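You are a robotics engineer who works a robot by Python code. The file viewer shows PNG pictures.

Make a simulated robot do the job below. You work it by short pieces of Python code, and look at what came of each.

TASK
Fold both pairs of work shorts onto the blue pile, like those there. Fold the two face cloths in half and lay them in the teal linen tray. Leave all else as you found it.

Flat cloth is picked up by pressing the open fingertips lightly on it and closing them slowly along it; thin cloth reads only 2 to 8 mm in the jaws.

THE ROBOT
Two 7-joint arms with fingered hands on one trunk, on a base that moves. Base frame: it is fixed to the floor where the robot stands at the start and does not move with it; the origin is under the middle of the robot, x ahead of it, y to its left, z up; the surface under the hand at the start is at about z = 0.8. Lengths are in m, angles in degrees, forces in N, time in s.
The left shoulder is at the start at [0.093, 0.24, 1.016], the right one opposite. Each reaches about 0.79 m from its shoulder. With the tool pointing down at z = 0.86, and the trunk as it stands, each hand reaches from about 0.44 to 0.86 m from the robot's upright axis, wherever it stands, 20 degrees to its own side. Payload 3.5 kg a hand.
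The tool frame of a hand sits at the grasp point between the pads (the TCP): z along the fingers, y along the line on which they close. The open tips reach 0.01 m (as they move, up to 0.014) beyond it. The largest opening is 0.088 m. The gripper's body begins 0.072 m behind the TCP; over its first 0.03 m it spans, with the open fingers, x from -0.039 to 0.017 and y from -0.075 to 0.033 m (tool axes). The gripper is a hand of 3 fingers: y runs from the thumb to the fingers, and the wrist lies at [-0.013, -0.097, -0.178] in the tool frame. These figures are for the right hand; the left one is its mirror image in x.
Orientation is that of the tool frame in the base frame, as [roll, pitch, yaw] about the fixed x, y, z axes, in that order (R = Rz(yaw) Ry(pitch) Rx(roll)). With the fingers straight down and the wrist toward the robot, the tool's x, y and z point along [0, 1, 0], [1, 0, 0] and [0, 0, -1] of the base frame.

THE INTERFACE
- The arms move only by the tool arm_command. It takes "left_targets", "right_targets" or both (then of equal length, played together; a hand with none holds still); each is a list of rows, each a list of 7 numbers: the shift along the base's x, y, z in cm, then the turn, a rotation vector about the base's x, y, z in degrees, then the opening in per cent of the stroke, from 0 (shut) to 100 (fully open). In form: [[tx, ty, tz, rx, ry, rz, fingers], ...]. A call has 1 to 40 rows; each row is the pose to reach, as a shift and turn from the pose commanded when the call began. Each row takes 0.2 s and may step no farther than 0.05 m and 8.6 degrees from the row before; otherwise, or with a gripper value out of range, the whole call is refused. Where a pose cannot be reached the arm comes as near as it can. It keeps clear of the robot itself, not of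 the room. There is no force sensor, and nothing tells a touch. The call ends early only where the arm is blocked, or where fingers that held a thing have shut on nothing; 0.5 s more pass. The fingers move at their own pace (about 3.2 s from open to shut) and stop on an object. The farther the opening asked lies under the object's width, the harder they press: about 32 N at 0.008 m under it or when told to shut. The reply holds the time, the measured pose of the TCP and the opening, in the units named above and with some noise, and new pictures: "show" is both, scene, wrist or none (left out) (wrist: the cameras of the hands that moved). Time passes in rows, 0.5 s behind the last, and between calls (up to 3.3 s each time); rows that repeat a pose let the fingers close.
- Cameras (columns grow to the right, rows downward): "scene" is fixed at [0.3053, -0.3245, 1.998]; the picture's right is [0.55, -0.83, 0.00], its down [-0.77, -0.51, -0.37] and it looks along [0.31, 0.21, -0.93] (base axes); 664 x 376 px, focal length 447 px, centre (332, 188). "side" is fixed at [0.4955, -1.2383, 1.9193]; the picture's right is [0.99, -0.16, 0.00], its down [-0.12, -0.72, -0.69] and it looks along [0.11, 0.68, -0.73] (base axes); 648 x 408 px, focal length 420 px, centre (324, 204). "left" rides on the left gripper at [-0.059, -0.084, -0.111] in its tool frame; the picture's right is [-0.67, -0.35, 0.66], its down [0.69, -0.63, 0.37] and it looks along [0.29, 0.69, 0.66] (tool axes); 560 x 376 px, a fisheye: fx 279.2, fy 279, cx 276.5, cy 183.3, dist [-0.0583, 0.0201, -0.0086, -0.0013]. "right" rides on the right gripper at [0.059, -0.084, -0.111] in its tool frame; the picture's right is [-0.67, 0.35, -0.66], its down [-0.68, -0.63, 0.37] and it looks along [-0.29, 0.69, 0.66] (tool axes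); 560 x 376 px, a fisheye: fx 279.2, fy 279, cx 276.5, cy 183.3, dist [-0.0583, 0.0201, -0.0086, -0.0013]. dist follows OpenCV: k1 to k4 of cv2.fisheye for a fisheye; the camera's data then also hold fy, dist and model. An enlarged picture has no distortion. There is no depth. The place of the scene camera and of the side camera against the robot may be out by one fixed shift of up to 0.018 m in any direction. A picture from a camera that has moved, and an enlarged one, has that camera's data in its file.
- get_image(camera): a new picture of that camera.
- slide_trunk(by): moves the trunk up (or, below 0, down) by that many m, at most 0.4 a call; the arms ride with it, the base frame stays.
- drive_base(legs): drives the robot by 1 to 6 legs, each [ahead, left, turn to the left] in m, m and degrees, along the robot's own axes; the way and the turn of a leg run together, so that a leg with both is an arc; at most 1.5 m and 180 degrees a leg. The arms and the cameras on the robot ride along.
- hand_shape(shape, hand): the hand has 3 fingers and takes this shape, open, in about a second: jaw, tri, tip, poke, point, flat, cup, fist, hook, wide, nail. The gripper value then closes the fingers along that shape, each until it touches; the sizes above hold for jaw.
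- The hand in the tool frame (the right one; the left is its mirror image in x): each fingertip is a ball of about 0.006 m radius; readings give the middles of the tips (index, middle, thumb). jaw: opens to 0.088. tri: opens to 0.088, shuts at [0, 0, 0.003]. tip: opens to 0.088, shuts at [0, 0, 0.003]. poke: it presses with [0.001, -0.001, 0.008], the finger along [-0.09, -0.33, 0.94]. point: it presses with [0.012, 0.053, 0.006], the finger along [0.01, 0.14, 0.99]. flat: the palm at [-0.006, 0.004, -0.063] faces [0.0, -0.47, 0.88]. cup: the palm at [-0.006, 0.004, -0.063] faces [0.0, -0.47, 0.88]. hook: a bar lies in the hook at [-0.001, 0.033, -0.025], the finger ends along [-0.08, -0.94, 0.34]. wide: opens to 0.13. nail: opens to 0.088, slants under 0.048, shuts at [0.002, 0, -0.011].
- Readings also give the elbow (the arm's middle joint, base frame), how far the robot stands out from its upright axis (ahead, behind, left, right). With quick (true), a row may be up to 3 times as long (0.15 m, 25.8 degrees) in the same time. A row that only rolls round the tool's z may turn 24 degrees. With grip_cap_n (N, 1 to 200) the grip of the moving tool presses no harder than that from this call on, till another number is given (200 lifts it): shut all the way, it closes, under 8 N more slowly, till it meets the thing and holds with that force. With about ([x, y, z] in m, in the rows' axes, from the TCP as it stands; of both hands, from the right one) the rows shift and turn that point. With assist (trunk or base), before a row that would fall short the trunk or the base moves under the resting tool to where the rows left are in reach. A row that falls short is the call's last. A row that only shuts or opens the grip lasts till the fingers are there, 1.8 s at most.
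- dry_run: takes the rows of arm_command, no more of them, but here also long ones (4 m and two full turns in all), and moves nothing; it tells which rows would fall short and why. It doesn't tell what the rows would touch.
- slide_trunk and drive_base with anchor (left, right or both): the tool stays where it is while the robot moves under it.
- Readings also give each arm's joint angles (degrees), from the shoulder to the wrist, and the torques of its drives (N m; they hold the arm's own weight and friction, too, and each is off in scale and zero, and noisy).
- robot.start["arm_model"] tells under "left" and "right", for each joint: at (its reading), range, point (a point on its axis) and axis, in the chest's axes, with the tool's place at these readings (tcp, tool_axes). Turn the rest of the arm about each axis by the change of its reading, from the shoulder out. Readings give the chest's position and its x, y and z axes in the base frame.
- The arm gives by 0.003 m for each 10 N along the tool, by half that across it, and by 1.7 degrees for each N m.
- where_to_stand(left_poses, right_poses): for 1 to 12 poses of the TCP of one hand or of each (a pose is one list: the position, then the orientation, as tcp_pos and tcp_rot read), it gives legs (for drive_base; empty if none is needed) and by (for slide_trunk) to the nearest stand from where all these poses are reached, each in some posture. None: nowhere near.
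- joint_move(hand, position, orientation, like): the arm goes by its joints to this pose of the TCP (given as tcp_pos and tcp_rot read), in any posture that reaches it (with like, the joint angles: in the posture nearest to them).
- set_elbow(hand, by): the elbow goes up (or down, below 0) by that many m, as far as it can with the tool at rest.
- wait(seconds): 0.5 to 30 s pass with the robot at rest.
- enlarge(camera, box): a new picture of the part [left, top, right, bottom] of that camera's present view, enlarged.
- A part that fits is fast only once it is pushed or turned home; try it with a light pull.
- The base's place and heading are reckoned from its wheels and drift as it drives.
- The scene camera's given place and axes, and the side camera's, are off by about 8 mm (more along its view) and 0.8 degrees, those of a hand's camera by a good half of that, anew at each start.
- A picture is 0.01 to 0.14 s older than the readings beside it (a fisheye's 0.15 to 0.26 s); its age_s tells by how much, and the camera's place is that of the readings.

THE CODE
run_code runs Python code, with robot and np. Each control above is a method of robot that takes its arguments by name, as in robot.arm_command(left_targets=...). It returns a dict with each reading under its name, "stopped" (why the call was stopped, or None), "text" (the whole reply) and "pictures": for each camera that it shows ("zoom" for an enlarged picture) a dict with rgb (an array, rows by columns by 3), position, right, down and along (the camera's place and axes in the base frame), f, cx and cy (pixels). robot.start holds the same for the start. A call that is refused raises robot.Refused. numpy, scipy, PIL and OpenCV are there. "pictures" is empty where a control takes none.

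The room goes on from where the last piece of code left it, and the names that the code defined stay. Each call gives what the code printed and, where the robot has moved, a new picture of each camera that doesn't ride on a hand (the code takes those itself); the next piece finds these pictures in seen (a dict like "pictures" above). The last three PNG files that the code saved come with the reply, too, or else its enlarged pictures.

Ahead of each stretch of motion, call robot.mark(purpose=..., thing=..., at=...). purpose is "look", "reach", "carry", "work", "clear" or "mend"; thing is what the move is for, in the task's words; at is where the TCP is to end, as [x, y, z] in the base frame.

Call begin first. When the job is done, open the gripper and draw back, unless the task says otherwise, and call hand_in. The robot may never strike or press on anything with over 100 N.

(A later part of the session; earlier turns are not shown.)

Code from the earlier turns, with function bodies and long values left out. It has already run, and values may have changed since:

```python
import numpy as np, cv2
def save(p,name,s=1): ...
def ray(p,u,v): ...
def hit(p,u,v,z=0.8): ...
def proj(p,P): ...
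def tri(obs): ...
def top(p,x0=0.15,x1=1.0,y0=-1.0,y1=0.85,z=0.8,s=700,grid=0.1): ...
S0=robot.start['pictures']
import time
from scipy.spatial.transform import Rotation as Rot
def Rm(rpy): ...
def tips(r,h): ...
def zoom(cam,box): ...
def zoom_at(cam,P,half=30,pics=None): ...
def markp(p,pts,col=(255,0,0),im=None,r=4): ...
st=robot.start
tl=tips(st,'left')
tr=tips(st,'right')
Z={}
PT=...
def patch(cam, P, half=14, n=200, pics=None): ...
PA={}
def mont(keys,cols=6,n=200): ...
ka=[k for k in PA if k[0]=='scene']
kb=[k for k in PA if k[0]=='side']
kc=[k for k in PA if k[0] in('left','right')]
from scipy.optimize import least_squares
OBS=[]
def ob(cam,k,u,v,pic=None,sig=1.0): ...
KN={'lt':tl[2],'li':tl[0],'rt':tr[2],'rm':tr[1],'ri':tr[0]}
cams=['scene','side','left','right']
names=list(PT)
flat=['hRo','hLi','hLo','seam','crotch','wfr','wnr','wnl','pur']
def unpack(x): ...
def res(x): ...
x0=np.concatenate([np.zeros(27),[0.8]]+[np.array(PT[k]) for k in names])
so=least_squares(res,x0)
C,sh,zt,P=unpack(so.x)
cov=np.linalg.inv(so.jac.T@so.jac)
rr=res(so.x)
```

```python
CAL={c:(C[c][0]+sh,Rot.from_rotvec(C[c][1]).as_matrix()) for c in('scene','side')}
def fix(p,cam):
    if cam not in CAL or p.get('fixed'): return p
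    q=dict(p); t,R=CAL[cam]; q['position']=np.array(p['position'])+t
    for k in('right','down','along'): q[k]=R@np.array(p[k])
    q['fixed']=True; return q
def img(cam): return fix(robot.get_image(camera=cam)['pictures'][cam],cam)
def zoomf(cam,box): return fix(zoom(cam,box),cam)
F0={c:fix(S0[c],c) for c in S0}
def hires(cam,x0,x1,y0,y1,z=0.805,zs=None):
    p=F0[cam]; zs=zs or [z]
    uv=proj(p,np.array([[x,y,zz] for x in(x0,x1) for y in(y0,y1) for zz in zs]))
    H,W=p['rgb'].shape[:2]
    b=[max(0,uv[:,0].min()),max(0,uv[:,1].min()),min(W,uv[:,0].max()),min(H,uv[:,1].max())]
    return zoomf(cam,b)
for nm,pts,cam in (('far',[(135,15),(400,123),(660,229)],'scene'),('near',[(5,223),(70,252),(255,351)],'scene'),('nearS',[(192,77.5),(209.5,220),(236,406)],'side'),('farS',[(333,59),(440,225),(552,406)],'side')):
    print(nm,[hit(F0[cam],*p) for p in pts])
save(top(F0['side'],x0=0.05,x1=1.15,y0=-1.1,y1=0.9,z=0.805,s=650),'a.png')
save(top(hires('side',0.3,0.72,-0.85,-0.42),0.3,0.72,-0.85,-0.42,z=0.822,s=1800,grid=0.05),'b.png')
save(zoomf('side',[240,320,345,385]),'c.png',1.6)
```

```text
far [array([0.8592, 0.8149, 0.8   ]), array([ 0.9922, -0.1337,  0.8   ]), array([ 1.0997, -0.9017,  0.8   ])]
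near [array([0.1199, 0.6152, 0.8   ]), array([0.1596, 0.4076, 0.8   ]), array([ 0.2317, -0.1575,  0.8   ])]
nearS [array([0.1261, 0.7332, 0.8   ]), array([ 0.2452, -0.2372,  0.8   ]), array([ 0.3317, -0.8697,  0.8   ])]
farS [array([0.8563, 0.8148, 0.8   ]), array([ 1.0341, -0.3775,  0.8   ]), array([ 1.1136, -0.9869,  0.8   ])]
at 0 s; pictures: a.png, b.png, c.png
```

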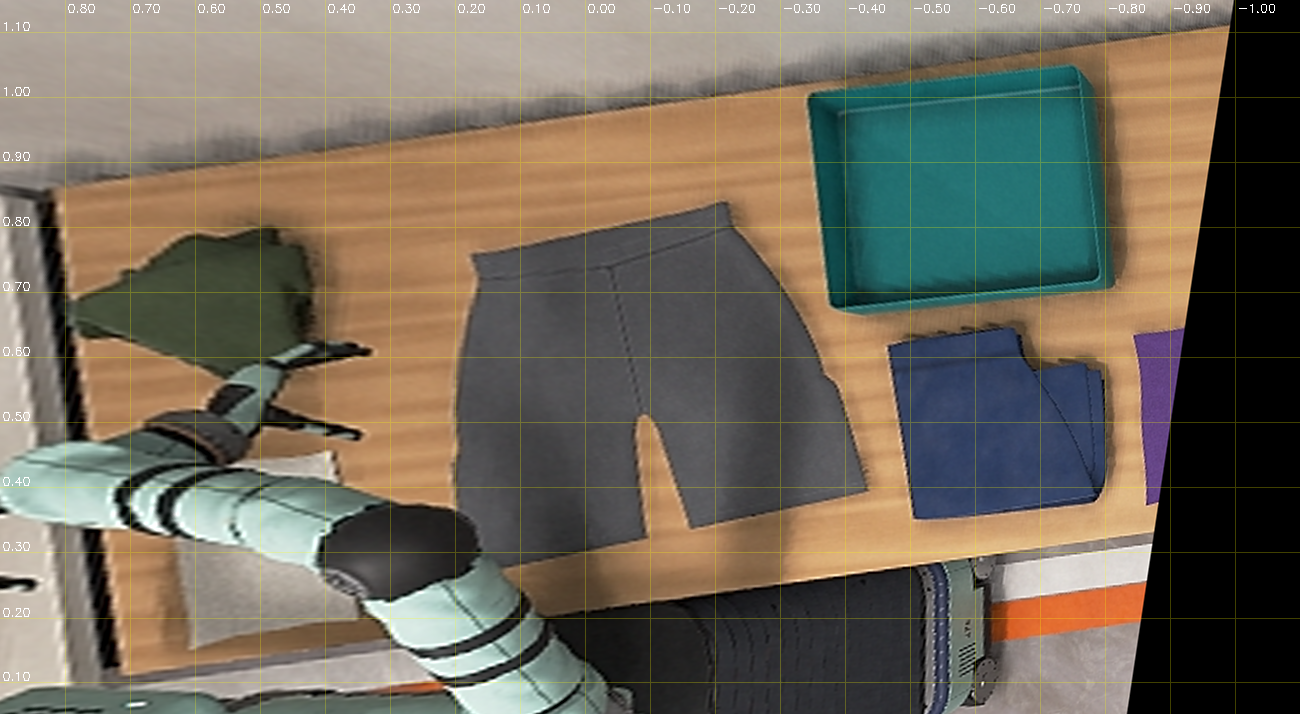

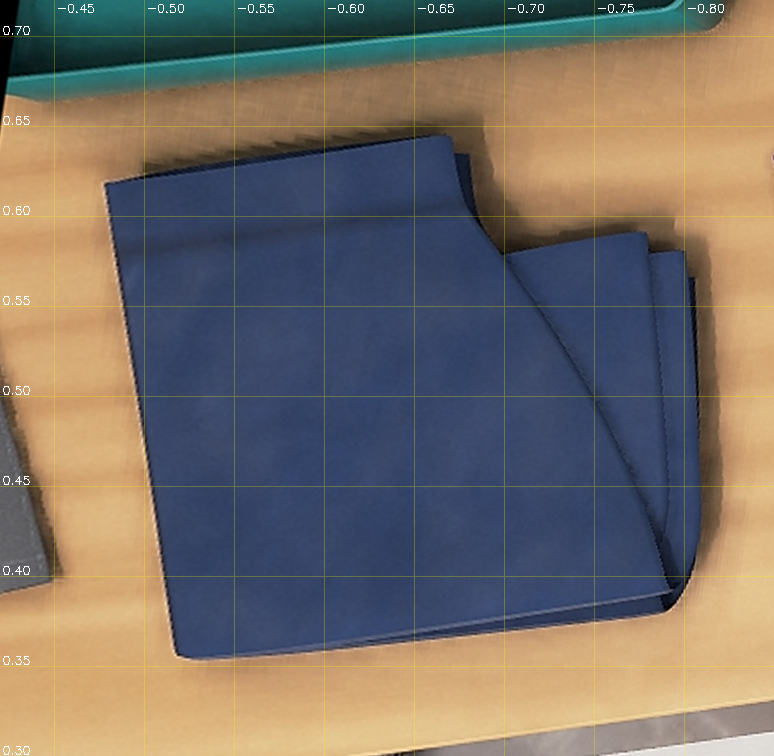

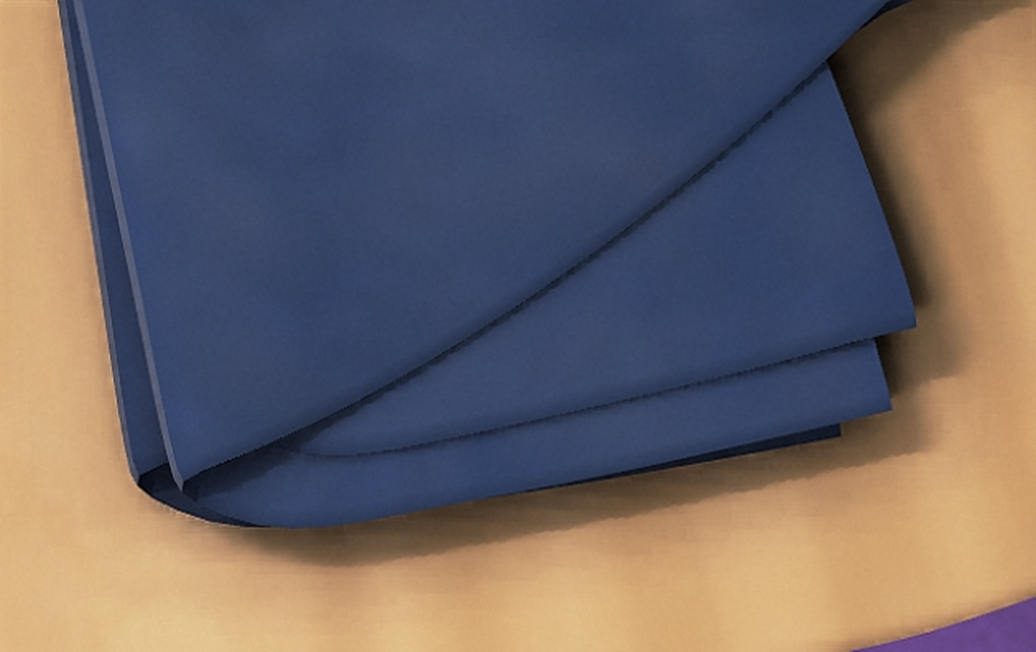

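```python
AM=robot.start['arm_model']
def rodr(a,t):
    K=np.array([[0,-a[2],a[1]],[a[2],0,-a[0]],[-a[1],a[0],0]]); return np.eye(3)+np.sin(t)*K+(1-np.cos(t))*K@K
class Arm:
    def __init__(s,h):
        m=AM[h]; s.h=h; s.q0=np.radians(m['at']); s.lim=np.radians(m['range']); s.p=np.array(m['point']); s.a=np.array(m['axis']); s.a/=np.linalg.norm(s.a,axis=1)[:,None]
        s.t=np.array(m['tcp']); s.R=Rot.from_matrix(np.array(m['tool_axes']).T).as_matrix()
    def fk(s,q):
        R=np.eye(3);t=np.zeros(3);ps=[];ax=[]
        for i in range(7):
            ps.append(R@s.p[i]+t);ax.append(R@s.a[i])
            Ri=rodr(s.a[i],q[i]-s.q0[i]); t=t+R@(s.p[i]-Ri@s.p[i]); R=R@Ri
        return R@s.t+t,R@s.R,np.array(ps),np.array(ax)
    def ik(s,P,R,q,n=60,mar=0.06):
        q=q.copy(); lo=s.lim[:,0]+mar;hi=s.lim[:,1]-mar; mid=s.lim.mean(1); hw=(hi-lo)/2
        for it in range(n):
            p,Rc,ps,ax=s.fk(q); e=np.r_[P-p,0.25*Rot.from_matrix(R@Rc.T).as_rotvec()]
            if np.linalg.norm(e)<5e-4 and it>3: break
            J=np.vstack([np.cross(ax,p-ps).T,0.25*ax.T])
            w=np.ones(7)
            for _ in range(2):
                Jw=J*w; Ji=Jw.T@np.linalg.inv(Jw@Jw.T+2e-4*np.eye(6)); dq=w*(Ji@e)
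                bad=((q>=hi-1e-6)&(dq>0))|((q<=lo+1e-6)&(dq<0))
                if not bad.any(): break
                w[bad]=0
            g=-0.05*((q-mid)/hw)**5; dq=dq+w*((np.eye(7)-Ji@Jw)@g)
            dq*=min(1,0.3/np.abs(dq).max()); q=np.clip(q+dq,lo,hi)
        return q,np.linalg.norm(e)
ARM={h:Arm(h) for h in('left','right')}
def chest(r): return np.array(r['chest position']),np.array(r['chest axes']).T
def toolR(yaw,pitch=0,lean=0):
    # yaw: heading of tool y (thumb->fingers). pitch>0: fingers tip forward (along heading). lean>0: fingertips point to the left of heading
    R0=np.array([[0,1,0],[1,0,0],[0,0,-1.]]).T
    return Rot.from_euler('z',yaw,degrees=True).as_matrix()@Rot.from_euler('x',lean,degrees=True).as_matrix()@Rot.from_euler('y',-pitch,degrees=True).as_matrix()@R0
def rpy(R): return Rot.from_matrix(R).as_euler('xyz',degrees=True)
cp,cR=chest(st)
def reach(h,P,R,cp=cp,cR=cR,seeds=None):
    A=ARM[h]; best=None
    for q in seeds if seeds is not None else SEEDS[h]:
        q2,e=A.ik(cR.T@(np.array(P)-cp),cR.T@R,q)
        if best is None or e<best[1]: best=(q2,e)
        if e<2e-3: break
    return best
qL=np.radians(st['left_joint angles']);qR=np.radians(st['right_joint angles'])
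mir=np.array([1,1,-1,1,-1,-1,-1])
SEEDS={'left':[qL,qR*mir],'right':[qR,qL*mir]}
p,R,ps,ax=ARM['left'].fk(qR*mir);print(cp+cR@p,rpy(cR@R))
print(toolR(0,30)[:,2],toolR(0,0,30)[:,2])
t0=time.time()
for yaw in (0,45,90,135,-45,-90):
    print('right hand, yaw',yaw)
    for x in np.arange(0.85,0.2,-0.1):
        print('%.2f '%x+' '.join('#' if reach('right',[x,y,0.81],toolR(yaw))[1]<2e-3 else '.' for y in np.arange(0.4,-0.81,-0.1)))
print('y from 0.4 to -0.8',time.time()-t0)
```

```text
[0.0999 0.5577 1.3779] [ 74.6631   0.7509 -71.6436]
[ 0.5    0.    -0.866] [ 0.     0.5   -0.866]
right hand, yaw 0
0.85 . . . . . . . . . . . . .
0.75 . . . . # # # # . . . . .
0.65 . . . # # # # # # . . . .
0.55 . . # # # # # # # . . . .
0.45 . . # # # # . # # # . . .
0.35 . . # # # . . . . . # # #
0.25 . . # # . . . . . . # # #
right hand, yaw 45
0.85 . . . . . . . . . . . . .
0.75 . . . . # # # # . . . . .
0.65 . . # # # # # # # # . . .
0.55 . # # # # # # # # # # . .
0.45 . # # # # # # # # # # . .
0.35 . # # # . . . . # # # # .
0.25 . # # # . . . . . # # # .
right hand, yaw 90
0.85 . . . . . . . . . . . . .
0.75 . . . . . . . . . . . . .
0.65 . . . # # # # # . . . . .
0.55 . . # # # # # # # # . . .
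0.45 . # # # # # # # # # # . .
0.35 . # # # # # # # # # # . .
0.25 . # # # . . . . # # # # .
right hand, yaw 135
0.85 . . . . . . . . . . . . .
0.75 . . . . . . . . . . . . .
0.65 . . . . . . . . . . . . .
0.55 . . . # # # # # # . . . .
0.45 . . # # # # # # # # # . .
0.35 . # # # # . # # # # # . .
0.25 . # # # # . . # # # # # .
right hand, yaw -45
0.85 . . . . . . . . . . . . .
0.75 . . . . . # # # # # . . .
0.65 . . . . # # # # # # # . .
0.55 . . . # # # # # # # # # .
0.45 . . # # # # # # # # # # .
0.35 . . # # # # . . . # # # .
0.25 . . . # # . . . . . . # #
right hand, yaw -90
0.85 . . . . . . . . . . . . .
0.75 . . . . . . . . . . . . .
0.65 . . . . . # # # # # # . .
0.55 . . . . # # # # # # # # .
0.45 . . . # # # # # # # # # #
0.35 . . . # # # # # # # # # #
0.25 . . . # # # . . . . # # #
y from 0.4 to -0.8 10.627925157546997
at 0 s; pictures: none, as the robot has not moved
```

```python
import itertools
best=[]
for sg in itertools.product([1,-1],repeat=7):
    p,R,ps,ax=ARM['left'].fk(qR*np.array(sg)); P_=cp+cR@p
    best.append((np.linalg.norm(P_-[0.5365,-0.017,1.0377])+np.linalg.norm((cR@R)[:,2]-[0,0,-1])+np.linalg.norm((cR@R)[:,1]-[1,0,0]),sg))
print(sorted(best)[:3])
save(zoomf('side',[60,130,260,345]),'a.png',1.6)
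save(zoomf('scene',[0,220,300,376]),'b.png',1.6)
def pose(P,yaw,pitch=0,lean=0): return [float(x) for x in list(P)+list(rpy(toolR(yaw,pitch,lean)))]
for lp,rp in (([pose([0.30,0.16,0.81],0)],[pose([0.73,0.13,0.81],0)]),
              ([pose([0.73,0.13,0.81],-90),pose([0.81,-0.2,0.83],-90)],[pose([0.30,0.16,0.81],90),pose([0.42,-0.41,0.83],90)]),
              ([pose([0.73,0.13,0.81],0),pose([0.81,-0.2,0.83],0)],[pose([0.30,0.16,0.81],0),pose([0.42,-0.41,0.83],0)]),
              ([pose([0.30,0.16,0.81],0),pose([0.42,-0.41,0.83],0)],[pose([0.73,0.13,0.81],0),pose([0.81,-0.2,0.83],0)])):
    print(robot.where_to_stand(left_poses=lp,right_poses=rp)['text'])
```

```text
[(np.float64(0.016002632728842166), (1, 1, 1, 1, 1, 1, 1)), (np.float64(0.39552772523150526), (1, 1, 1, 1, -1, -1, -1)), (np.float64(0.5661426262494049), (1, -1, 1, -1, 1, 1, -1))]
legs: [[0.0, 0.0, 60.0]]
by: 0.1
legs: None
by: None
legs: None
by: None
legs: None
by: None
at 0 s; pictures: scene, side, a.png, b.png
```

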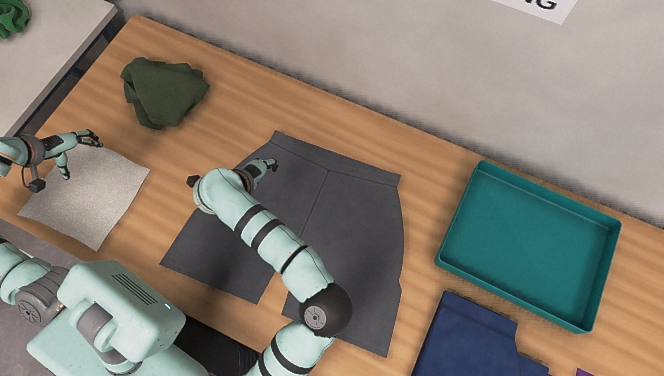

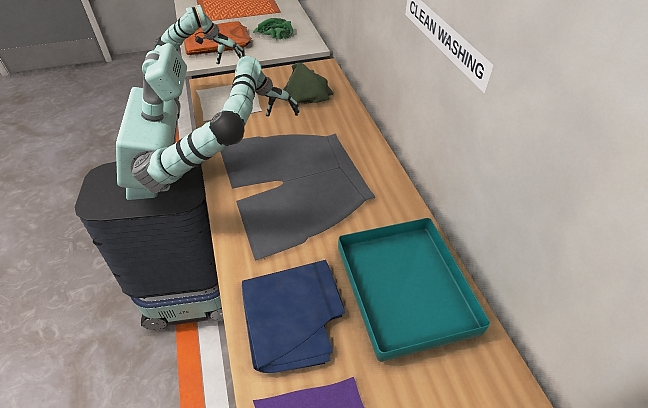

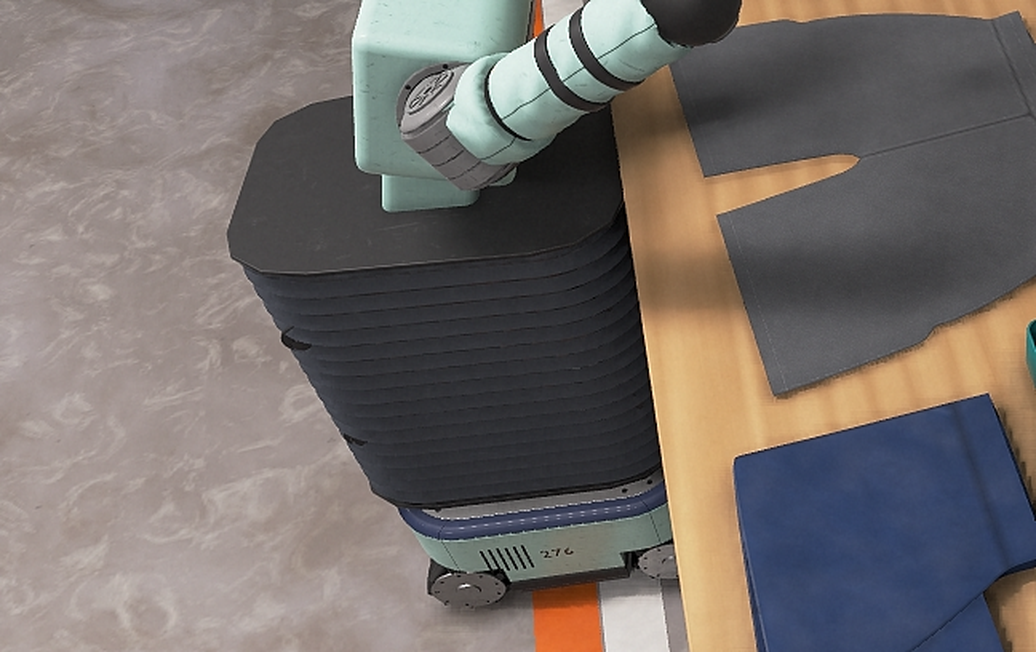

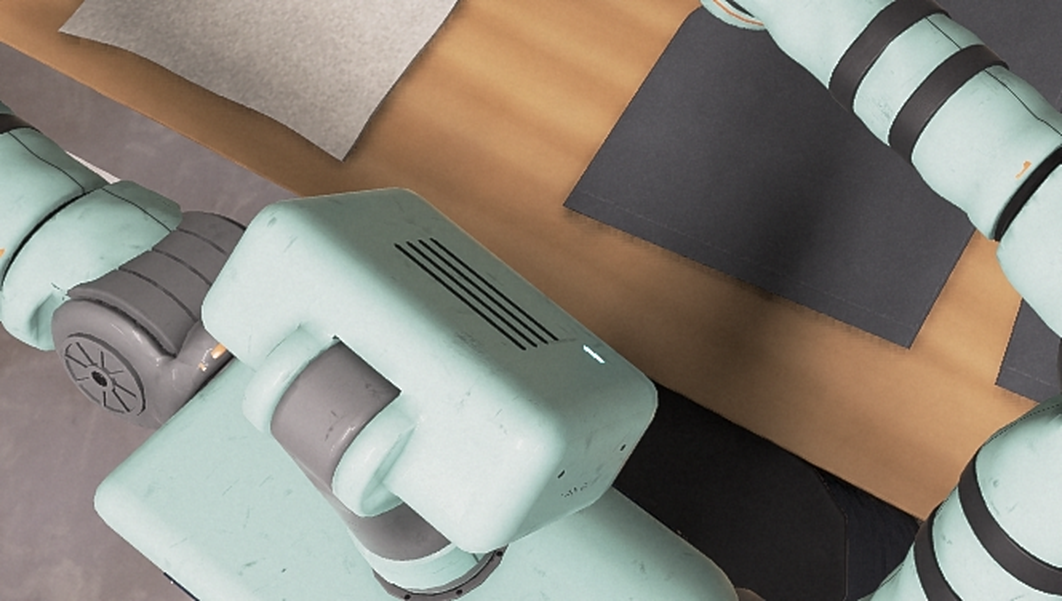

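```python
SEEDS={'left':[qL,qR],'right':[qR,qL]}
za=zoomf('side',[60,130,260,345]); zb_=zoomf('scene',[0,220,300,376])
print(tri([(za,588/1.6,243/1.6),(zb_,848/1.6,520/1.6)]))
for z in(0.65,0.7,0.75):
    print(z,[hit(za,u/1.6,v/1.6,z).round(3) for u,v in[(230,255),(270,274),(588,243),(620,205),(260,135),(310,104)]],[hit(zb_,u/1.6,v/1.6,z).round(3) for u,v in[(848,520),(820,470),(840,598)]])
save(zoomf('scene',[160,300,280,376]),'a.png',1.6)
zz=zoomf('side',[140,160,240,240]); im=(255*(zz['rgb']/255.)**0.6).astype(np.uint8); save(im,'b.png',1.6)
r=robot.dry_run(right_targets=[[19,11,-22,0,0,0,60]]); print(r['text'])
```

```text
(array([ 0.1868, -0.1216,  0.7406]), [np.float64(0.015611330461908391), np.float64(0.015611330461908294)])
0.65 [array([-0.319,  0.009,  0.65 ]), array([-0.26 , -0.033,  0.65 ]), array([ 0.146, -0.038,  0.65 ]), array([0.186, 0.027, 0.65 ]), array([-0.334,  0.245,  0.65 ]), array([-0.276,  0.305,  0.65 ])] [array([ 0.194, -0.103,  0.65 ]), array([ 0.212, -0.061,  0.65 ]), array([ 0.146, -0.132,  0.65 ])]
0.7 [array([-0.287, -0.04 ,  0.7  ]), array([-0.23 , -0.081,  0.7  ]), array([ 0.16 , -0.086,  0.7  ]), array([ 0.198, -0.023,  0.7  ]), array([-0.301,  0.186,  0.7  ]), array([-0.246,  0.243,  0.7  ])] [array([ 0.199, -0.111,  0.7  ]), array([ 0.215, -0.071,  0.7  ]), array([ 0.152, -0.14 ,  0.7  ])]
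0.75 [array([-0.255, -0.09 ,  0.75 ]), array([-0.2  , -0.129,  0.75 ]), array([ 0.174, -0.134,  0.75 ]), array([ 0.21 , -0.074,  0.75 ]), array([-0.268,  0.128,  0.75 ]), array([-0.215,  0.182,  0.75 ])] [array([ 0.203, -0.12 ,  0.75 ]), array([ 0.219, -0.081,  0.75 ]), array([ 0.158, -0.147,  0.75 ])]
right hand would fall short: row 1 (row 1: the arm would meet the robot's body; short by 0.035 m and 0.0 degrees; the last pose is in reach with the trunk moved by -0.1 m; with assist the robot looks for a place from which the rows are in reach)
right fingertips at the last pose, as now bent (base frame): [[0.774, 0.134, 0.817], [0.775, 0.12, 0.816], [0.675, 0.128, 0.818]]
at 0 s; pictures: scene, side, a.png, b.png
```

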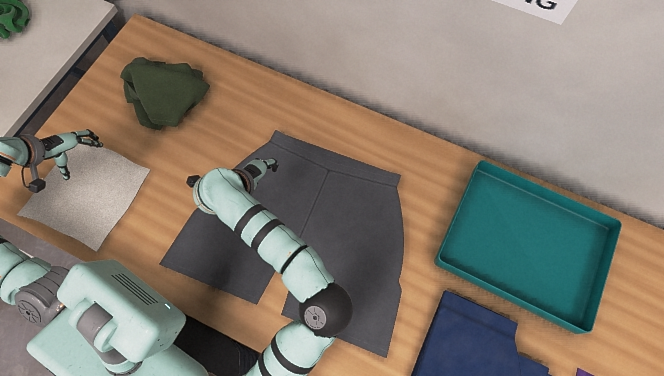

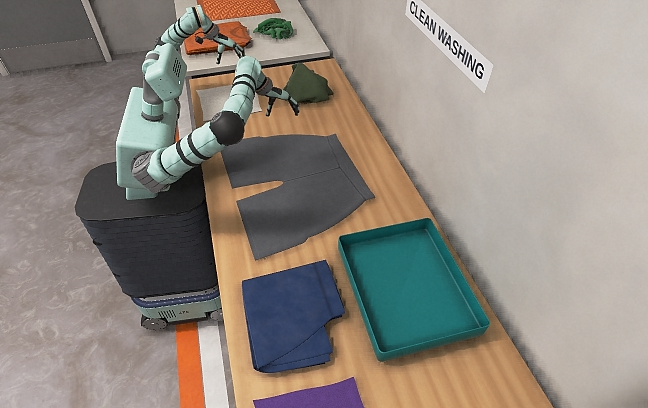

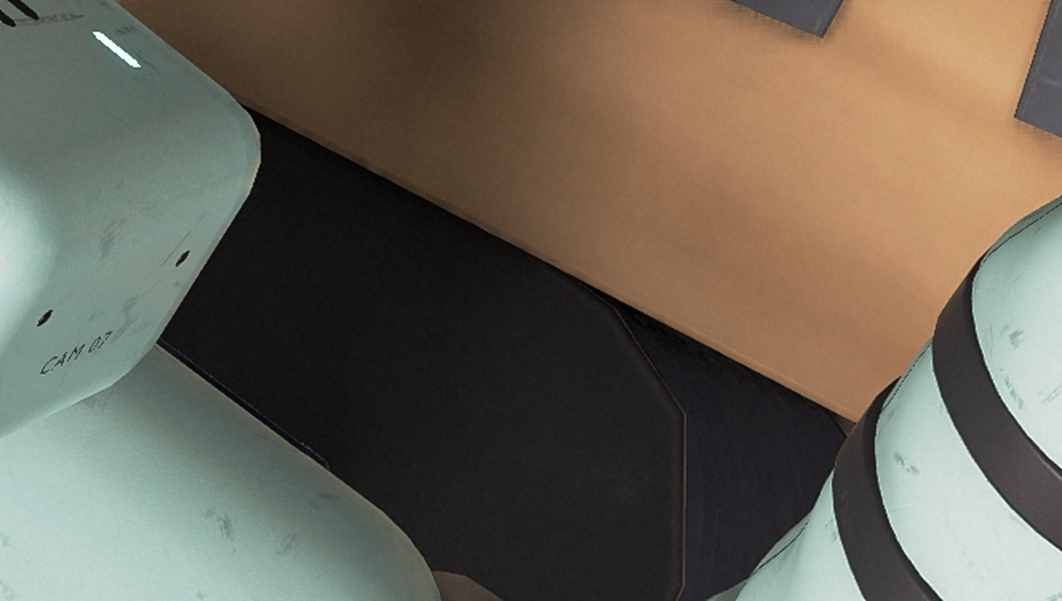

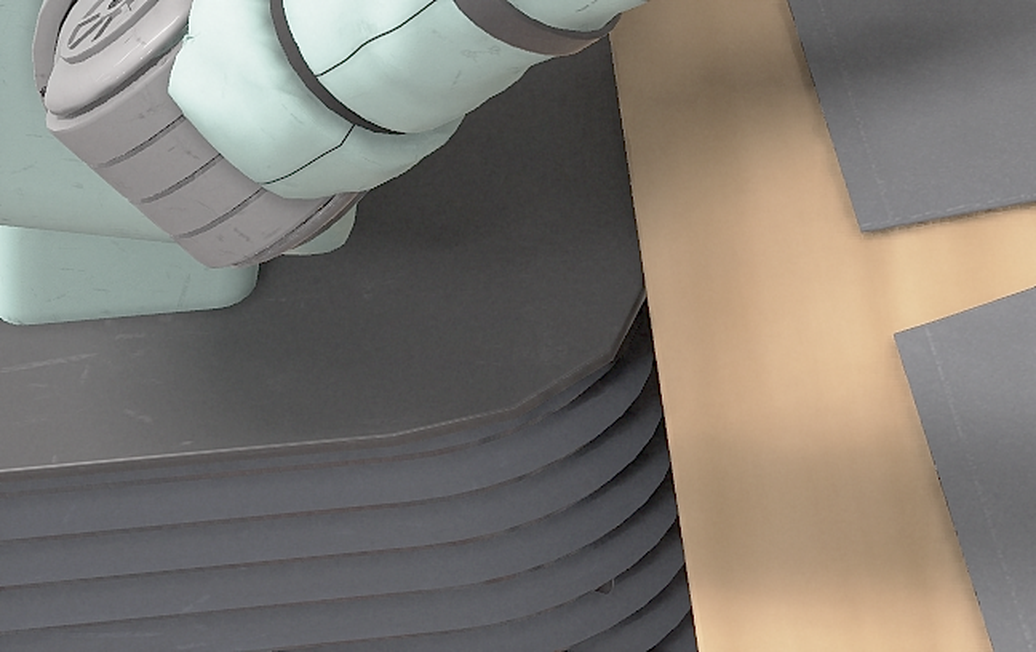

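```python
def Rz(a): return Rot.from_euler('z',a,degrees=True).as_matrix()
TA=8.0
def T2B(u,v,z=0): return Rz(TA)@np.array([u,v,z])
def B2T(P): return Rz(-TA)@np.array(P)
LAST=dict(robot.start)
CMD={}
def sync(r,hs=('left','right')):
    for h in hs: CMD[h]=[np.array(r[h+'_tcp_pos'],float),Rm(r[h+'_tcp_rot']),CMD[h][2] if h in CMD else 100.]
sync(LAST)
def base_now(): return np.array(LAST['robot x, y, heading'],float)
def rel_rows(h,wps):
    P0,R0,_=CMD[h]
    return [[float(x) for x in list((np.array(P)-P0)*100)+list(np.degrees(Rot.from_matrix(R@R0.T).as_rotvec()))+[np.clip(g,0,100)]] for P,R,g in wps]
def as_here(stand,wp):
    # a pose seen from 'stand' (x,y,heading), moved to where the robot is now
    b=base_now(); Q=Rz(b[2]-stand[2]); P,R,g=wp
    return (Q@(np.array(P)-[stand[0],stand[1],0])+[b[0],b[1],0],Q@R,g)
def standT(u,v,hd): p=T2B(u,v); return np.array([p[0],p[1],hd+TA])
def dry(L=None,R=None):
    kw={}
    if L: kw['left_targets']=rel_rows('left',L)
    if R: kw['right_targets']=rel_rows('right',R)
    return robot.dry_run(**kw)
SA=11.9; SM=np.array([0.8003,-0.032,0])
def S2B(a,b,z): return SM+Rz(SA)@np.array([a,b,z])
def Rfold(side,pitch,lean):
    # side=+1: tool y to the left of the shorts, -1: to the right; pitch>0 tips trail to the left; lean>0 tips point to the far side
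    R=toolR(90*side)
    return Rz(SA)@Rot.from_euler('x',pitch,degrees=True).as_matrix()@Rot.from_euler('y',-lean,degrees=True).as_matrix()@R
def test(stA,stB,aw=-0.04,ah=-0.45,leanw=30,sideh=-1,leanh=0,yawh=0,show=True):
    R1=[(S2B(aw,0.17,0.88),Rfold(1,0,leanw),50),(S2B(aw,0.17,0.812),Rfold(1,0,leanw),50),(S2B(aw,0.09,0.93),Rfold(1,10,leanw),0)]
    R2=[(S2B(aw,-0.09,0.93),Rfold(1,10,leanw),0),(S2B(aw,-0.15,0.83),Rfold(1,25,leanw),0)]
    Y=Rz(yawh)
    L1=[(S2B(ah,0.285,0.88),Y@Rfold(sideh,0,leanh),50),(S2B(ah,0.285,0.812),Y@Rfold(sideh,0,leanh),50),(S2B(ah,0.14,1.04),Y@Rfold(sideh,0,leanh),0)]
    L2=[(S2B(ah,-0.14,1.04),Y@Rfold(sideh,0,leanh),0),(S2B(ah,-0.265,0.83),Y@Rfold(sideh,15,leanh),0)]
    r=dry([as_here(stA,w) for w in L1]+[as_here(stB,w) for w in L2],[as_here(stA,w) for w in R1]+[as_here(stB,w) for w in R2])
    if show: print('\n'.join(l for l in r['text'].split('\n') if 'fingertips' not in l))
    return r
r=test(standT(-0.03,-0.15,25),standT(-0.03,-0.5,35)); print(r.keys())
r=test(standT(-0.03,-0.15,25),standT(-0.03,-0.5,35),leanw=45,yawh=30)
```

```text
right hand would fall short: row 1, 2, 3, 4, 5 (row 1: joint 7 at its end (1 is at the shoulder); short by 0.11 m and 25.0 degrees; another posture of the arm reaches the last pose; with assist the robot looks for a place from which the rows are in reach)
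dict_keys(['stopped', 'text', 'right hand would fall short', 'left fingertips at the last pose, as now bent (base frame)', 'right fingertips at the last pose, as now bent (base frame)', 'pictures'])
left hand would fall short: row 3, 4, 5 (row 3: joint 2 at its end (1 is at the shoulder); short by 0.18 m and 0.0 degrees; another posture of the arm reaches the last pose; with assist the robot looks for a place from which the rows are in reach)
at 0 s; pictures: scene, side
```

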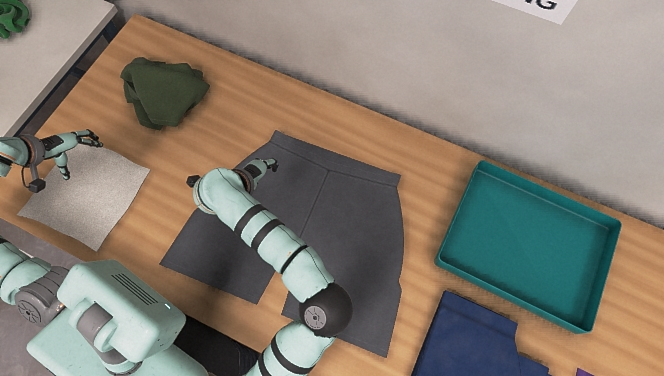

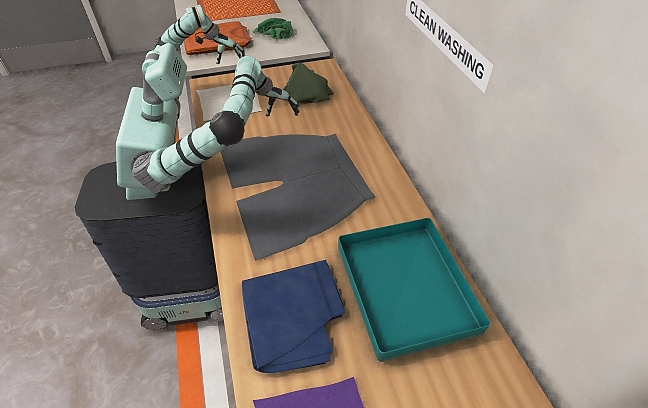

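```python
import re
def short(r):
    o=[]
    for h in('left','right'):
        s=r.get(h+' hand would fall short')
        if s: 
            s=str(s); o.append(h[0].upper()+':'+s.split('(')[0].strip()+' ['+re.sub(r'row \d+: ','',s.split('(',1)[1]).split('; another')[0].split('; the last')[0].split('; with assist')[0].replace(' (1 is at the shoulder)','')[:90]+']')
    return ' '.join(o) or 'OK'
t0=time.time()
for (vA,hA,vB,hB) in [(-0.15,25,-0.5,35),(-0.08,15,-0.5,30),(-0.22,35,-0.55,35)]:
  for leanw,leanh,yawh in [(35,0,0),(35,0,20),(40,-20,0),(30,15,45)]:
    r=test(standT(-0.03,vA,hA),standT(-0.03,vB,hB),leanw=leanw,leanh=leanh,yawh=yawh,show=False)
    print(vA,hA,vB,hB,leanw,leanh,yawh,short(r))
print(time.time()-t0)
```

```text
-0.15 25 -0.5 35 35 0 0 R:row 1, 2, 3, 4, 5 [joint 7 at its end; short by 0.088 m and 20.0 degrees]
-0.15 25 -0.5 35 35 0 20 L:row 3, 4, 5 [joint 1, 2 at its end; short by 0.202 m and 0.0 degrees] R:row 1, 2, 3, 4, 5 [joint 7 at its end; short by 0.087 m and 20.0 degrees]
-0.15 25 -0.5 35 40 -20 0 L:row 4 [joint 5 at its end; short by 0.022 m and 5.0 degrees] R:row 1 [joint 3, 7 at its end; short by 0.036 m and 9.0 degrees]
-0.15 25 -0.5 35 30 15 45 L:row 3, 4, 5 [joint 1, 2 at its end; short by 0.214 m and 0.0 degrees] R:row 1, 2, 3, 4, 5 [joint 7 at its end; short by 0.111 m and 24.0 degrees]
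-0.08 15 -0.5 30 35 0 0 L:row 3, 4, 5 [joint 1, 2 at its end; short by 0.19 m and 0.0 degrees] R:row 1, 2, 3, 4, 5 [joint 7 at its end; short by 0.094 m and 26.0 degrees]
-0.08 15 -0.5 30 35 0 20 L:row 3, 4, 5 [joint 2 at its end; short by 0.146 m and 0.0 degrees] R:row 1, 2, 3, 4, 5 [joint 7 at its end; short by 0.094 m and 26.0 degrees]
-0.08 15 -0.5 30 40 -20 0 L:row 4 [joint 5 at its end; short by 0.018 m and 4.0 degrees] R:row 1, 2, 3 [joint 7 at its end; short by 0.069 m and 19.0 degrees]
-0.08 15 -0.5 30 30 15 45 L:row 1, 2, 3, 4, 5 [joint 4 at its end; short by 0.189 m and 33.0 degrees] R:row 1, 2, 3, 4, 5 [joint 7 at its end; short by 0.113 m and 31.0 degrees]
-0.22 35 -0.55 35 35 0 0 R:row 1, 2, 3, 4 [joint 7 at its end; short by 0.084 m and 15.0 degrees]
-0.22 35 -0.55 35 35 0 20 R:row 1, 2, 3, 4 [joint 7 at its end; short by 0.084 m and 15.0 degrees]
-0.22 35 -0.55 35 40 -20 0 L:row 3, 4, 5 [joint 5 at its end; short by 0.092 m and 1.0 degrees] R:row 1 [joint 3, 7 at its end; short by 0.026 m and 5.0 degrees]
-0.22 35 -0.55 35 30 15 45 R:row 1, 2, 3, 4, 5 [joint 7 at its end; short by 0.112 m and 19.0 degrees]
19.618372678756714
at 0 s; pictures: scene, side
```

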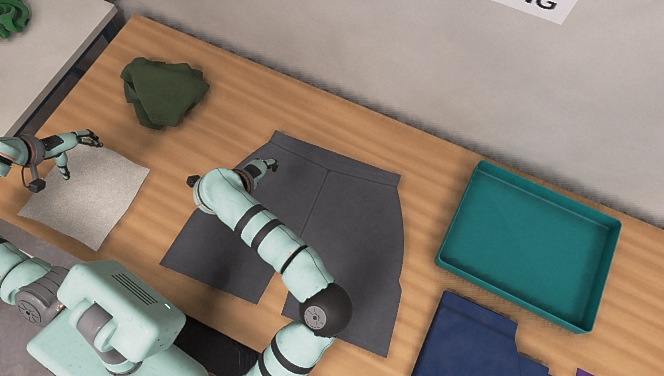

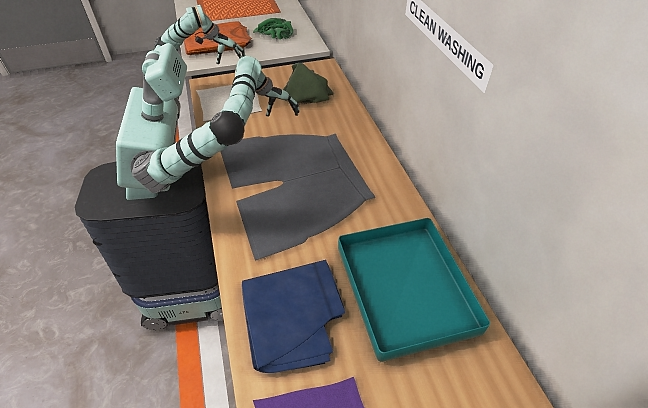

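```python
CH0=(cp-np.array([-0.0014,0.0025,0]),Rz(-0.1)@cR)
def to_chest(stand,P,R,ch=None):
    c,Rc=ch or CH0; Q=Rz(-stand[2]); Pl=Q@(np.array(P)-[stand[0],stand[1],0])
    return Rc.T@(Pl-c),Rc.T@Q@R
def body_pts(h,q,ch=None):
    c,Rc=ch or CH0; p,R,ps,ax=ARM[h].fk(q); return np.vstack([ps[[1,3,5,6]],p])@Rc.T+c
rng=np.random.default_rng(0)
def postures(h,stand,P,R,n=40,ch=None):
    A=ARM[h]; Pc,Rc=to_chest(stand,P,R,ch); out=[]
    for i in range(n):
        q=A.lim[:,0]+(A.lim[:,1]-A.lim[:,0])*(0.1+0.8*rng.random(7))
        q,e=A.ik(Pc,Rc,q,n=80)
        if e<2e-3:
            b=body_pts(h,q,ch); m=np.degrees(np.minimum(q-A.lim[:,0],A.lim[:,1]-q))
            out.append((q,m,b))
    out.sort(key=lambda o:-np.delete(o[1],3).min())
    return out
def showp(out,n=8):
    for q,m,b in out[:n]: print('  ',np.degrees(q).round(0),'margin %.0f'%np.delete(m,3).min(),'elbow',b[1].round(2),'wrist',b[2].round(2))
stA=standT(-0.03,-0.2,32); stB=standT(-0.03,-0.52,35)
print('R start');showp(postures('right',stA,S2B(-0.04,0.17,0.812),Rfold(1,0,30)))
print('R end');showp(postures('right',stB,S2B(-0.04,-0.15,0.83),Rfold(1,25,30)))
print('L start');showp(postures('left',stA,S2B(-0.45,0.285,0.812),Rfold(-1,0,0)))
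print('L mid');showp(postures('left',stA,S2B(-0.45,0.14,1.04),Rfold(-1,0,0)))
print('L end');showp(postures('left',stB,S2B(-0.45,-0.265,0.83),Rfold(-1,15,0)))
```

```text
R start
   [ 91.  53. -71.  62.  99. -44. -31.] margin 65 elbow [ 0.39 -0.38  1.  ] wrist [ 0.65 -0.27  0.97]
   [ 75.  40. -30.  62.  79. -67. -32.] margin 63 elbow [ 0.39 -0.35  0.92] wrist [ 0.65 -0.27  0.97]
   [ 74.  37. -23.  62.  75. -71. -33.] margin 60 elbow [ 0.39 -0.34  0.91] wrist [ 0.65 -0.27  0.97]
   [ 71.  25.  -1.  61.  62. -83. -38.] margin 48 elbow [ 0.38 -0.3   0.88] wrist [ 0.65 -0.27  0.97]
   [ 71.  21.   6.  61.  58. -86. -40.] margin 44 elbow [ 0.38 -0.28  0.87] wrist [ 0.65 -0.27  0.97]
   [  81.   47.  -48.   62. -122.   57.  120.] margin 42 elbow [ 0.39 -0.37  0.96] wrist [ 0.65 -0.27  0.97]
   [  81.   47.  -47.   62. -123.   58.  119.] margin 41 elbow [ 0.39 -0.37  0.95] wrist [ 0.65 -0.27  0.97]
   [ 73.  13.  20.  61.  48. -91. -46.] margin 36 elbow [ 0.39 -0.25  0.87] wrist [ 0.65 -0.27  0.97]
R end
   [ 82.  63. -69.  65. -50.  19.  96.] margin 76 elbow [ 0.35 -0.43  0.99] wrist [ 0.63 -0.36  0.93]
   [ 76.  60. -56.  65. -69.  25. 105.] margin 67 elbow [ 0.35 -0.43  0.96] wrist [ 0.63 -0.36  0.93]
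   [ 75.  60. -54.  65. -71.  26. 105.] margin 67 elbow [ 0.35 -0.43  0.96] wrist [ 0.63 -0.36  0.93]
   [ 88.  64. -81.  66. -25.  16.  80.] margin 66 elbow [ 0.36 -0.43  1.01] wrist [ 0.63 -0.36  0.93]
   [ 70.  56. -41.  65. -87.  33. 108.] margin 64 elbow [ 0.35 -0.42  0.93] wrist [ 0.63 -0.36  0.93]
   [ 70.  56. -43.  65. -85.  32. 108.] margin 64 elbow [ 0.35 -0.42  0.94] wrist [ 0.63 -0.36  0.93]
   [ 68.  54. -37.  65. -91.  35. 108.] margin 64 elbow [ 0.35 -0.42  0.93] wrist [ 0.63 -0.36  0.93]
   [ 90.  64. -84.  66. -21.  16.  77.] margin 63 elbow [ 0.36 -0.43  1.01] wrist [ 0.63 -0.36  0.93]
L start
   [ 90.  60. -71. 106. -82.  76.  97.] margin 75 elbow [0.37 0.41 1.01] wrist [0.52 0.16 0.99]
   [ 83.  58. -61. 106. -90.  83.  98.] margin 74 elbow [0.37 0.4  0.98] wrist [0.52 0.16 0.99]
   [101.  62. -85. 106. -71.  67.  95.] margin 62 elbow [0.38 0.4  1.05] wrist [0.52 0.16 0.99]
   [ 112.   61. -101.  106.  -58.   59.   90.] margin 46 elbow [0.38 0.39 1.1 ] wrist [0.52 0.16 0.99]
   [  66.   44.  -35.  105. -118.  111.   92.] margin 46 elbow [0.36 0.38 0.89] wrist [0.52 0.16 0.99]
   [ 113.   61. -102.  106.  -57.   58.   89.] margin 45 elbow [0.38 0.38 1.1 ] wrist [0.52 0.16 0.99]
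   [ 116.   61. -105.  106.  -53.   57.   88.] margin 42 elbow [0.38 0.38 1.11] wrist [0.52 0.16 0.99]
   [ 73.  51. -45. 105. 135. -98. -24.] margin 29 elbow [0.36 0.39 0.93] wrist [0.52 0.16 0.99]
L mid
   [120.  46. -61. 100. -75.  87. 122.] margin 50 elbow [0.4  0.3  1.13] wrist [0.45 0.03 1.22]
   [ 105.   34.  -39.   99. -101.  109.  123.] margin 49 elbow [0.43 0.27 1.05] wrist [0.45 0.03 1.22]
   [125.  48. -69. 100. -67.  82. 120.] margin 45 elbow [0.39 0.3  1.16] wrist [0.45 0.03 1.22]
   [126.  48. -69. 100. -66.  82. 120.] margin 44 elbow [0.39 0.3  1.16] wrist [0.45 0.03 1.22]
   [145.  51. -96. 100. -41.  69. 106.] margin 25 elbow [0.35 0.3  1.23] wrist [0.45 0.03 1.22]
   [ 149.   50. -101.  100.  -36.   68.  103.] margin 21 elbow [0.34 0.29 1.24] wrist [0.45 0.03 1.22]
   [  96.   15.  -18.   99. -141.  146.  106.] margin 18 elbow [0.42 0.19 0.98] wrist [0.45 0.03 1.22]
   [ 159.   47. -115.  100.  -21.   66.   92.] margin 11 elbow [0.31 0.27 1.28] wrist [0.45 0.03 1.22]
L end
   [131.  18. -98.  94. -70.  54. 133.] margin 39 elbow [0.4  0.15 1.14] wrist [ 0.4  -0.12  1.03]
   [ 105.   15.  -70.   94. -111.   87.  133.] margin 38 elbow [0.42 0.17 1.01] wrist [ 0.4  -0.12  1.03]
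   [ 133.   17. -100.   94.  -65.   51.  132.] margin 37 elbow [0.39 0.14 1.15] wrist [ 0.4  -0.12  1.03]
   [124.  18. -91.  94. 132. -61. -12.] margin 32 elbow [0.41 0.15 1.11] wrist [ 0.4  -0.12  1.03]
   [  90.    6.  -54.   93.  115. -112.   13.] margin 29 elbow [0.4  0.15 0.93] wrist [ 0.4  -0.12  1.03]
   [  92.    7.  -56.   93. -135.  109.  122.] margin 29 elbow [0.4  0.15 0.94] wrist [ 0.4  -0.12  1.03]
   [  81.   -1.  -45.   93.  114. -130.   20.] margin 22 elbow [0.37 0.13 0.89] wrist [ 0.4  -0.12  1.03]
   [  76.   -7.  -39.   92.  115. -143.   26.] margin 16 elbow [0.35 0.11 0.86] wrist [ 0.4  -0.12  1.03]
at 0 s; pictures: none, as the robot has not moved
```

```python
def segdist(a,b,c,d):
    t=np.linspace(0,1,12)[:,None]; A=a+(b-a)*t; B=c+(d-c)*t
    return np.linalg.norm(A[:,None]-B[None],axis=2).min()
def clear2(bl,br):
    return min(segdist(bl[i],bl[i+1],br[j],br[j+1]) for i in range(4) for j in range(4))
def solve(h,stand,P,R,q,ch=None):
    Pc,Rc=to_chest(stand,P,R,ch); return ARM[h].ik(Pc,Rc,np.array(q),n=80)
QB=np.radians([100,50,-75,70,100,-60,-20])
for hd in (25,35,45):
  for vr in (-0.2,-0.27,-0.34,-0.4):
    s_=standT(-0.03,vr,hd); ml=None
    for lean in range(0,50,5):
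        q,e=solve('right',s_,S2B(-0.045,0.17,0.812),Rfold(1,0,lean),QB)
        if e<1e-3 and np.degrees(q[3])>25: ml=lean;break
    qe,ee=solve('right',s_,S2B(-0.045,-0.15,0.83),Rfold(1,15,ml or 30),QB)
    ql,el=solve('left',s_,S2B(-0.45,-0.265,0.83),Rfold(-1,0,0),np.radians([124,18,-91,94,132,-61,-12]))
    ql2,el2=solve('left',s_,S2B(-0.45,-0.265,0.83),Rfold(-1,0,0),np.radians([131,18,-98,94,-70,54,133]))
    bl=body_pts('left',ql2);br=body_pts('right',qe)
    print(hd,vr,'lean',ml,'Rend %.3f'%ee,'LendB %.3f'%el,np.degrees(ql).round(0),'LendA %.3f'%el2,np.degrees(ql2).round(0),'clr %.2f'%clear2(bl,br),bl[1].round(2),bl[2].round(2))
```

```text
25 -0.2 lean 20 Rend 0.000 LendB 0.001 [132. -20. -87.  54. 136. -46.  -8.] LendA 0.001 [135. -20. -90.  54. -60.  44. 145.] clr 0.10 [ 0.3  -0.01  1.08] [ 0.3  -0.29  1.01]
25 -0.27 lean 35 Rend 0.000 LendB 0.000 [126.  -5. -86.  75. 123. -45.   0.] LendA 0.000 [131.  -5. -91.  75. -69.  39. 154.] clr 0.15 [0.36 0.04 1.1 ] [ 0.33 -0.23  1.01]
25 -0.34 lean None Rend 0.000 LendB 0.000 [123.   8. -89.  89. 120. -42.   0.] LendA 0.000 [129.   8. -94.  89. -70.  35. 156.] clr 0.19 [0.39 0.1  1.11] [ 0.36 -0.17  1.01]
25 -0.4 lean None Rend 0.000 LendB 0.000 [120.  18. -90.  99. 119. -42.  -2.] LendA 0.000 [127.  18. -96.  99. -71.  34. 153.] clr 0.22 [0.41 0.15 1.12] [ 0.38 -0.11  1.01]
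35 -0.2 lean 5 Rend 0.000 LendB 0.047 [146. -20. -93.  62. 154. -30. -24.] LendA 0.045 [146. -20. -93.  63. -40.  31. 139.] clr 0.07 [ 0.28 -0.02  1.11] [ 0.25 -0.29  1.01]
35 -0.27 lean 20 Rend 0.000 LendB 0.000 [126. -18. -80.  61. 129. -53. -10.] LendA 0.000 [131. -18. -85.  61. -67.  48. 139.] clr 0.12 [ 0.32 -0.01  1.07] [ 0.28 -0.28  1.01]
35 -0.34 lean 35 Rend 0.000 LendB 0.000 [122.  -5. -83.  77. 126. -50.  -9.] LendA 0.000 [128.  -4. -89.  77. -68.  44. 142.] clr 0.17 [0.36 0.05 1.09] [ 0.32 -0.23  1.01]
35 -0.4 lean None Rend 0.000 LendB 0.000 [119.   6. -84.  87. 126. -50. -11.] LendA 0.000 [126.   6. -91.  87. -68.  43. 140.] clr 0.20 [0.39 0.09 1.09] [ 0.36 -0.18  1.01]
45 -0.2 lean 0 Rend 0.022 LendB 0.083 [153. -20. -89.  69. 161. -26. -33.] LendA 0.084 [152. -20. -88.  69. -37.  27. 136.] clr 0.08 [ 0.26 -0.03  1.13] [ 0.19 -0.28  1.03]
45 -0.27 lean 5 Rend 0.000 LendB 0.035 [145. -20. -91.  65. 161. -36. -35.] LendA 0.036 [141. -20. -88.  64. -50.  38. 133.] clr 0.08 [ 0.29 -0.02  1.1 ] [ 0.23 -0.29  1.01]
45 -0.34 lean 20 Rend 0.000 LendB 0.000 [123. -18. -78.  63. 132. -58. -18.] LendA 0.000 [130. -17. -84.  63. -66.  52. 128.] clr 0.14 [ 0.32 -0.    1.07] [ 0.28 -0.28  1.01]
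45 -0.4 lean 35 Rend 0.000 LendB 0.000 [120.  -7. -80.  74. 131. -58. -19.] LendA 0.000 [126.  -6. -86.  74. -66.  51. 127.] clr 0.18 [0.36 0.04 1.07] [ 0.32 -0.24  1.01]
at 0 s; pictures: none, as the robot has not moved
```

```python
from scipy.spatial.transform import Slerp
def upd(r):
    global LAST
    if 'robot x, y, heading' in r: LAST={**LAST,**{k:v for k,v in r.items() if k!='pictures'}}
    if r.get('stopped'): print('STOPPED:',r['stopped'])
    return r
def leg_to(stand,frm=None):
    b=base_now() if frm is None else frm; th=np.radians(stand[2]-b[2]); d=(Rz(-b[2])@np.r_[np.array(stand[:2])-b[:2],0])[:2]
    if abs(th)>1e-4:
        V=np.array([[np.sin(th),-(1-np.cos(th))],[1-np.cos(th),np.sin(th)]])/th; d=np.linalg.solve(V,d)
    return [float(d[0]),float(d[1]),float(np.degrees(th))]
def drive(*stands,**kw):
    legs=[];f=None
    for s_ in stands: legs.append(leg_to(s_,f)); f=np.array(s_)
    r=upd(robot.drive_base(legs=legs,**kw)); sync(r); print('base',r['robot x, y, heading'],'t',r['clock']); return r
def status(r=None):
    r=r or LAST
    for h in('left','right'):
        print(h,r[h+'_tcp_pos'],'err',((np.array(r[h+'_tcp_pos'])-CMD[h][0])*1000).round(1),'w',r[h+'_gripper_width'],'q',r[h+'_joint angles'],'elb',r[h+'_elbow'])
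    print('chest',r['chest position'],'t',r['clock'])
def dense(h,wps,ns):
    # wps: list of (P,R,g); ns: rows for each stretch
    out=[];P0,R0,g0=CMD[h]
    for (P,R,g),n in zip(wps,ns):
        w=Rot.from_matrix(R@R0.T).as_rotvec()
        for i in range(1,n+1):
            t=i/n; out.append((P0+(np.array(P)-P0)*t,Rot.from_rotvec(w*t).as_matrix()@R0,g0+(g-g0)*t))
        P0,R0,g0=np.array(P,float),R,g
    return out
def nrows(h,wps,step,ang):
    ns=[];P0,R0,_=CMD[h]
    for P,R,g in wps:
        ns.append(max(1,int(np.ceil(max(np.linalg.norm(np.array(P)-P0)/step,np.degrees(Rot.from_matrix(R@R0.T).magnitude())/ang)-1e-6)))); P0,R0=np.array(P,float),R
    return ns
def smooth(h,rows,k):
    for _ in range(k):
        ext=[tuple(CMD[h])]+rows
        rows=[((ext[i-1][0]+2*ext[i][0]+ext[i+1][0])/4,Rot.from_matrix([ext[i-1][1],ext[i][1],ext[i+1][1]]).mean([1,2,1]).as_matrix(),ext[i][2]) for i in range(1,len(ext)-1)]+[rows[-1]]
    return rows
def plan(L=None,R=None,step=0.04,ang=7.5,ns=None,sm=0):
    W={h:w for h,w in(('left',L),('right',R)) if w}
    if ns is None: ns=np.max([nrows(h,w,step,ang) for h,w in W.items()],axis=0)
    return {h:smooth(h,dense(h,w,ns),sm) for h,w in W.items()}
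def check(D):
    n=len(next(iter(D.values()))); idx=sorted(set(np.linspace(0,n-1,min(n,40)).round().astype(int)))
    return short(robot.dry_run(**{h+'_targets':rel_rows(h,[d[i] for i in idx]) for h,d in D.items()}))
def run(D,**kw):
    n=len(next(iter(D.values()))); k=int(np.ceil(n/40)); m=int(np.ceil(n/k))
    for i in range(0,n,m):
        r=upd(robot.arm_command(**{h+'_targets':rel_rows(h,d[i:i+m]) for h,d in D.items()},**kw))
        for h,d in D.items(): P,R,g=d[i:i+m][-1]; CMD[h]=[np.array(P,float),R,g]
        bad=r.get('stopped') or any(np.linalg.norm(np.array(r[h+'_tcp_pos'])-CMD[h][0])>0.012 for h in D)
        if bad:
            print('OFF',r['text']); sync(r,list(D)); return r
    return r
def go(L=None,R=None,step=0.04,ang=7.5,ns=None,sm=0,force=False,**kw):
    D=plan(L,R,step,ang,ns,sm); c=check(D)
    if c!='OK' and not force: raise RuntimeError('dry run: '+c)
    return run(D,**kw)
def jmove(h,P,R,like=None):
    kw={} if like is None else {'like':[float(x) for x in like]}
    r=upd(robot.joint_move(hand=h,position=[float(x) for x in P],orientation=[float(x) for x in rpy(R)],**kw)); sync(r,[h]); return r
def mark(p,thing,at): robot.mark(purpose=p,thing=thing,at=[float(x) for x in at])
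stA=standT(-0.03,-0.22,30)
mark('reach','grey work shorts',S2B(-0.025,0.16,0.81))
r=drive(stA); print(stA); print(r['text'])
```

```text
base [-0.0018, -0.2209, 37.0] t 2.0
[ 0.0009 -0.222  38.    ]
clock: 2.0
left_tcp_pos: [0.0591, 0.2976, 1.0582]
left_tcp_rot: [-179.9, 0.1, 126.9]
left_gripper_width: 0.0877
left_shape: jaw
left_fingertips: [[-0.0047, 0.0496, 0.0018], [0.0092, 0.0503, 0.0037], [0.0006, -0.0499, 0.0004]]
left_joint angles: [-21.3, 92.0, 87.5, 126.2, 142.5, -118.5, 77.0]
left_joint torques: [0.8, 7.64, 3.7, -2.26, -0.14, 0.08, 0.12]
left_elbow: [-0.255, 0.263, 1.061]
right_tcp_pos: [0.4152, 0.1145, 1.0379]
right_tcp_rot: [180.0, 0.2, 127.2]
right_gripper_width: 0.0877
right_shape: jaw
right_fingertips: [[0.0053, 0.0491, 0.0015], [-0.0084, 0.0498, 0.0029], [0.0007, -0.05, 0.0015]]
right_joint angles: [138.5, 44.2, -84.6, 97.3, -124.0, 100.6, -127.6]
right_joint torques: [15.51, 2.58, 4.36, -2.7, -0.51, -0.22, 0.0]
right_elbow: [0.457, -0.219, 1.209]
trunk travel left (down, up): [-0.112, 0.343]
robot x, y, heading: [-0.0018, -0.2209, 37.0]
stands out: [0.6, 0.24, 0.61, 0.33]
chest position: [0.0485, -0.1837, 1.023]
chest axes: [[0.7616, 0.5715, -0.3054], [-0.6001, 0.8, 0.0004], [0.2446, 0.1829, 0.9522]]
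at 2 s; pictures: scene, side
```

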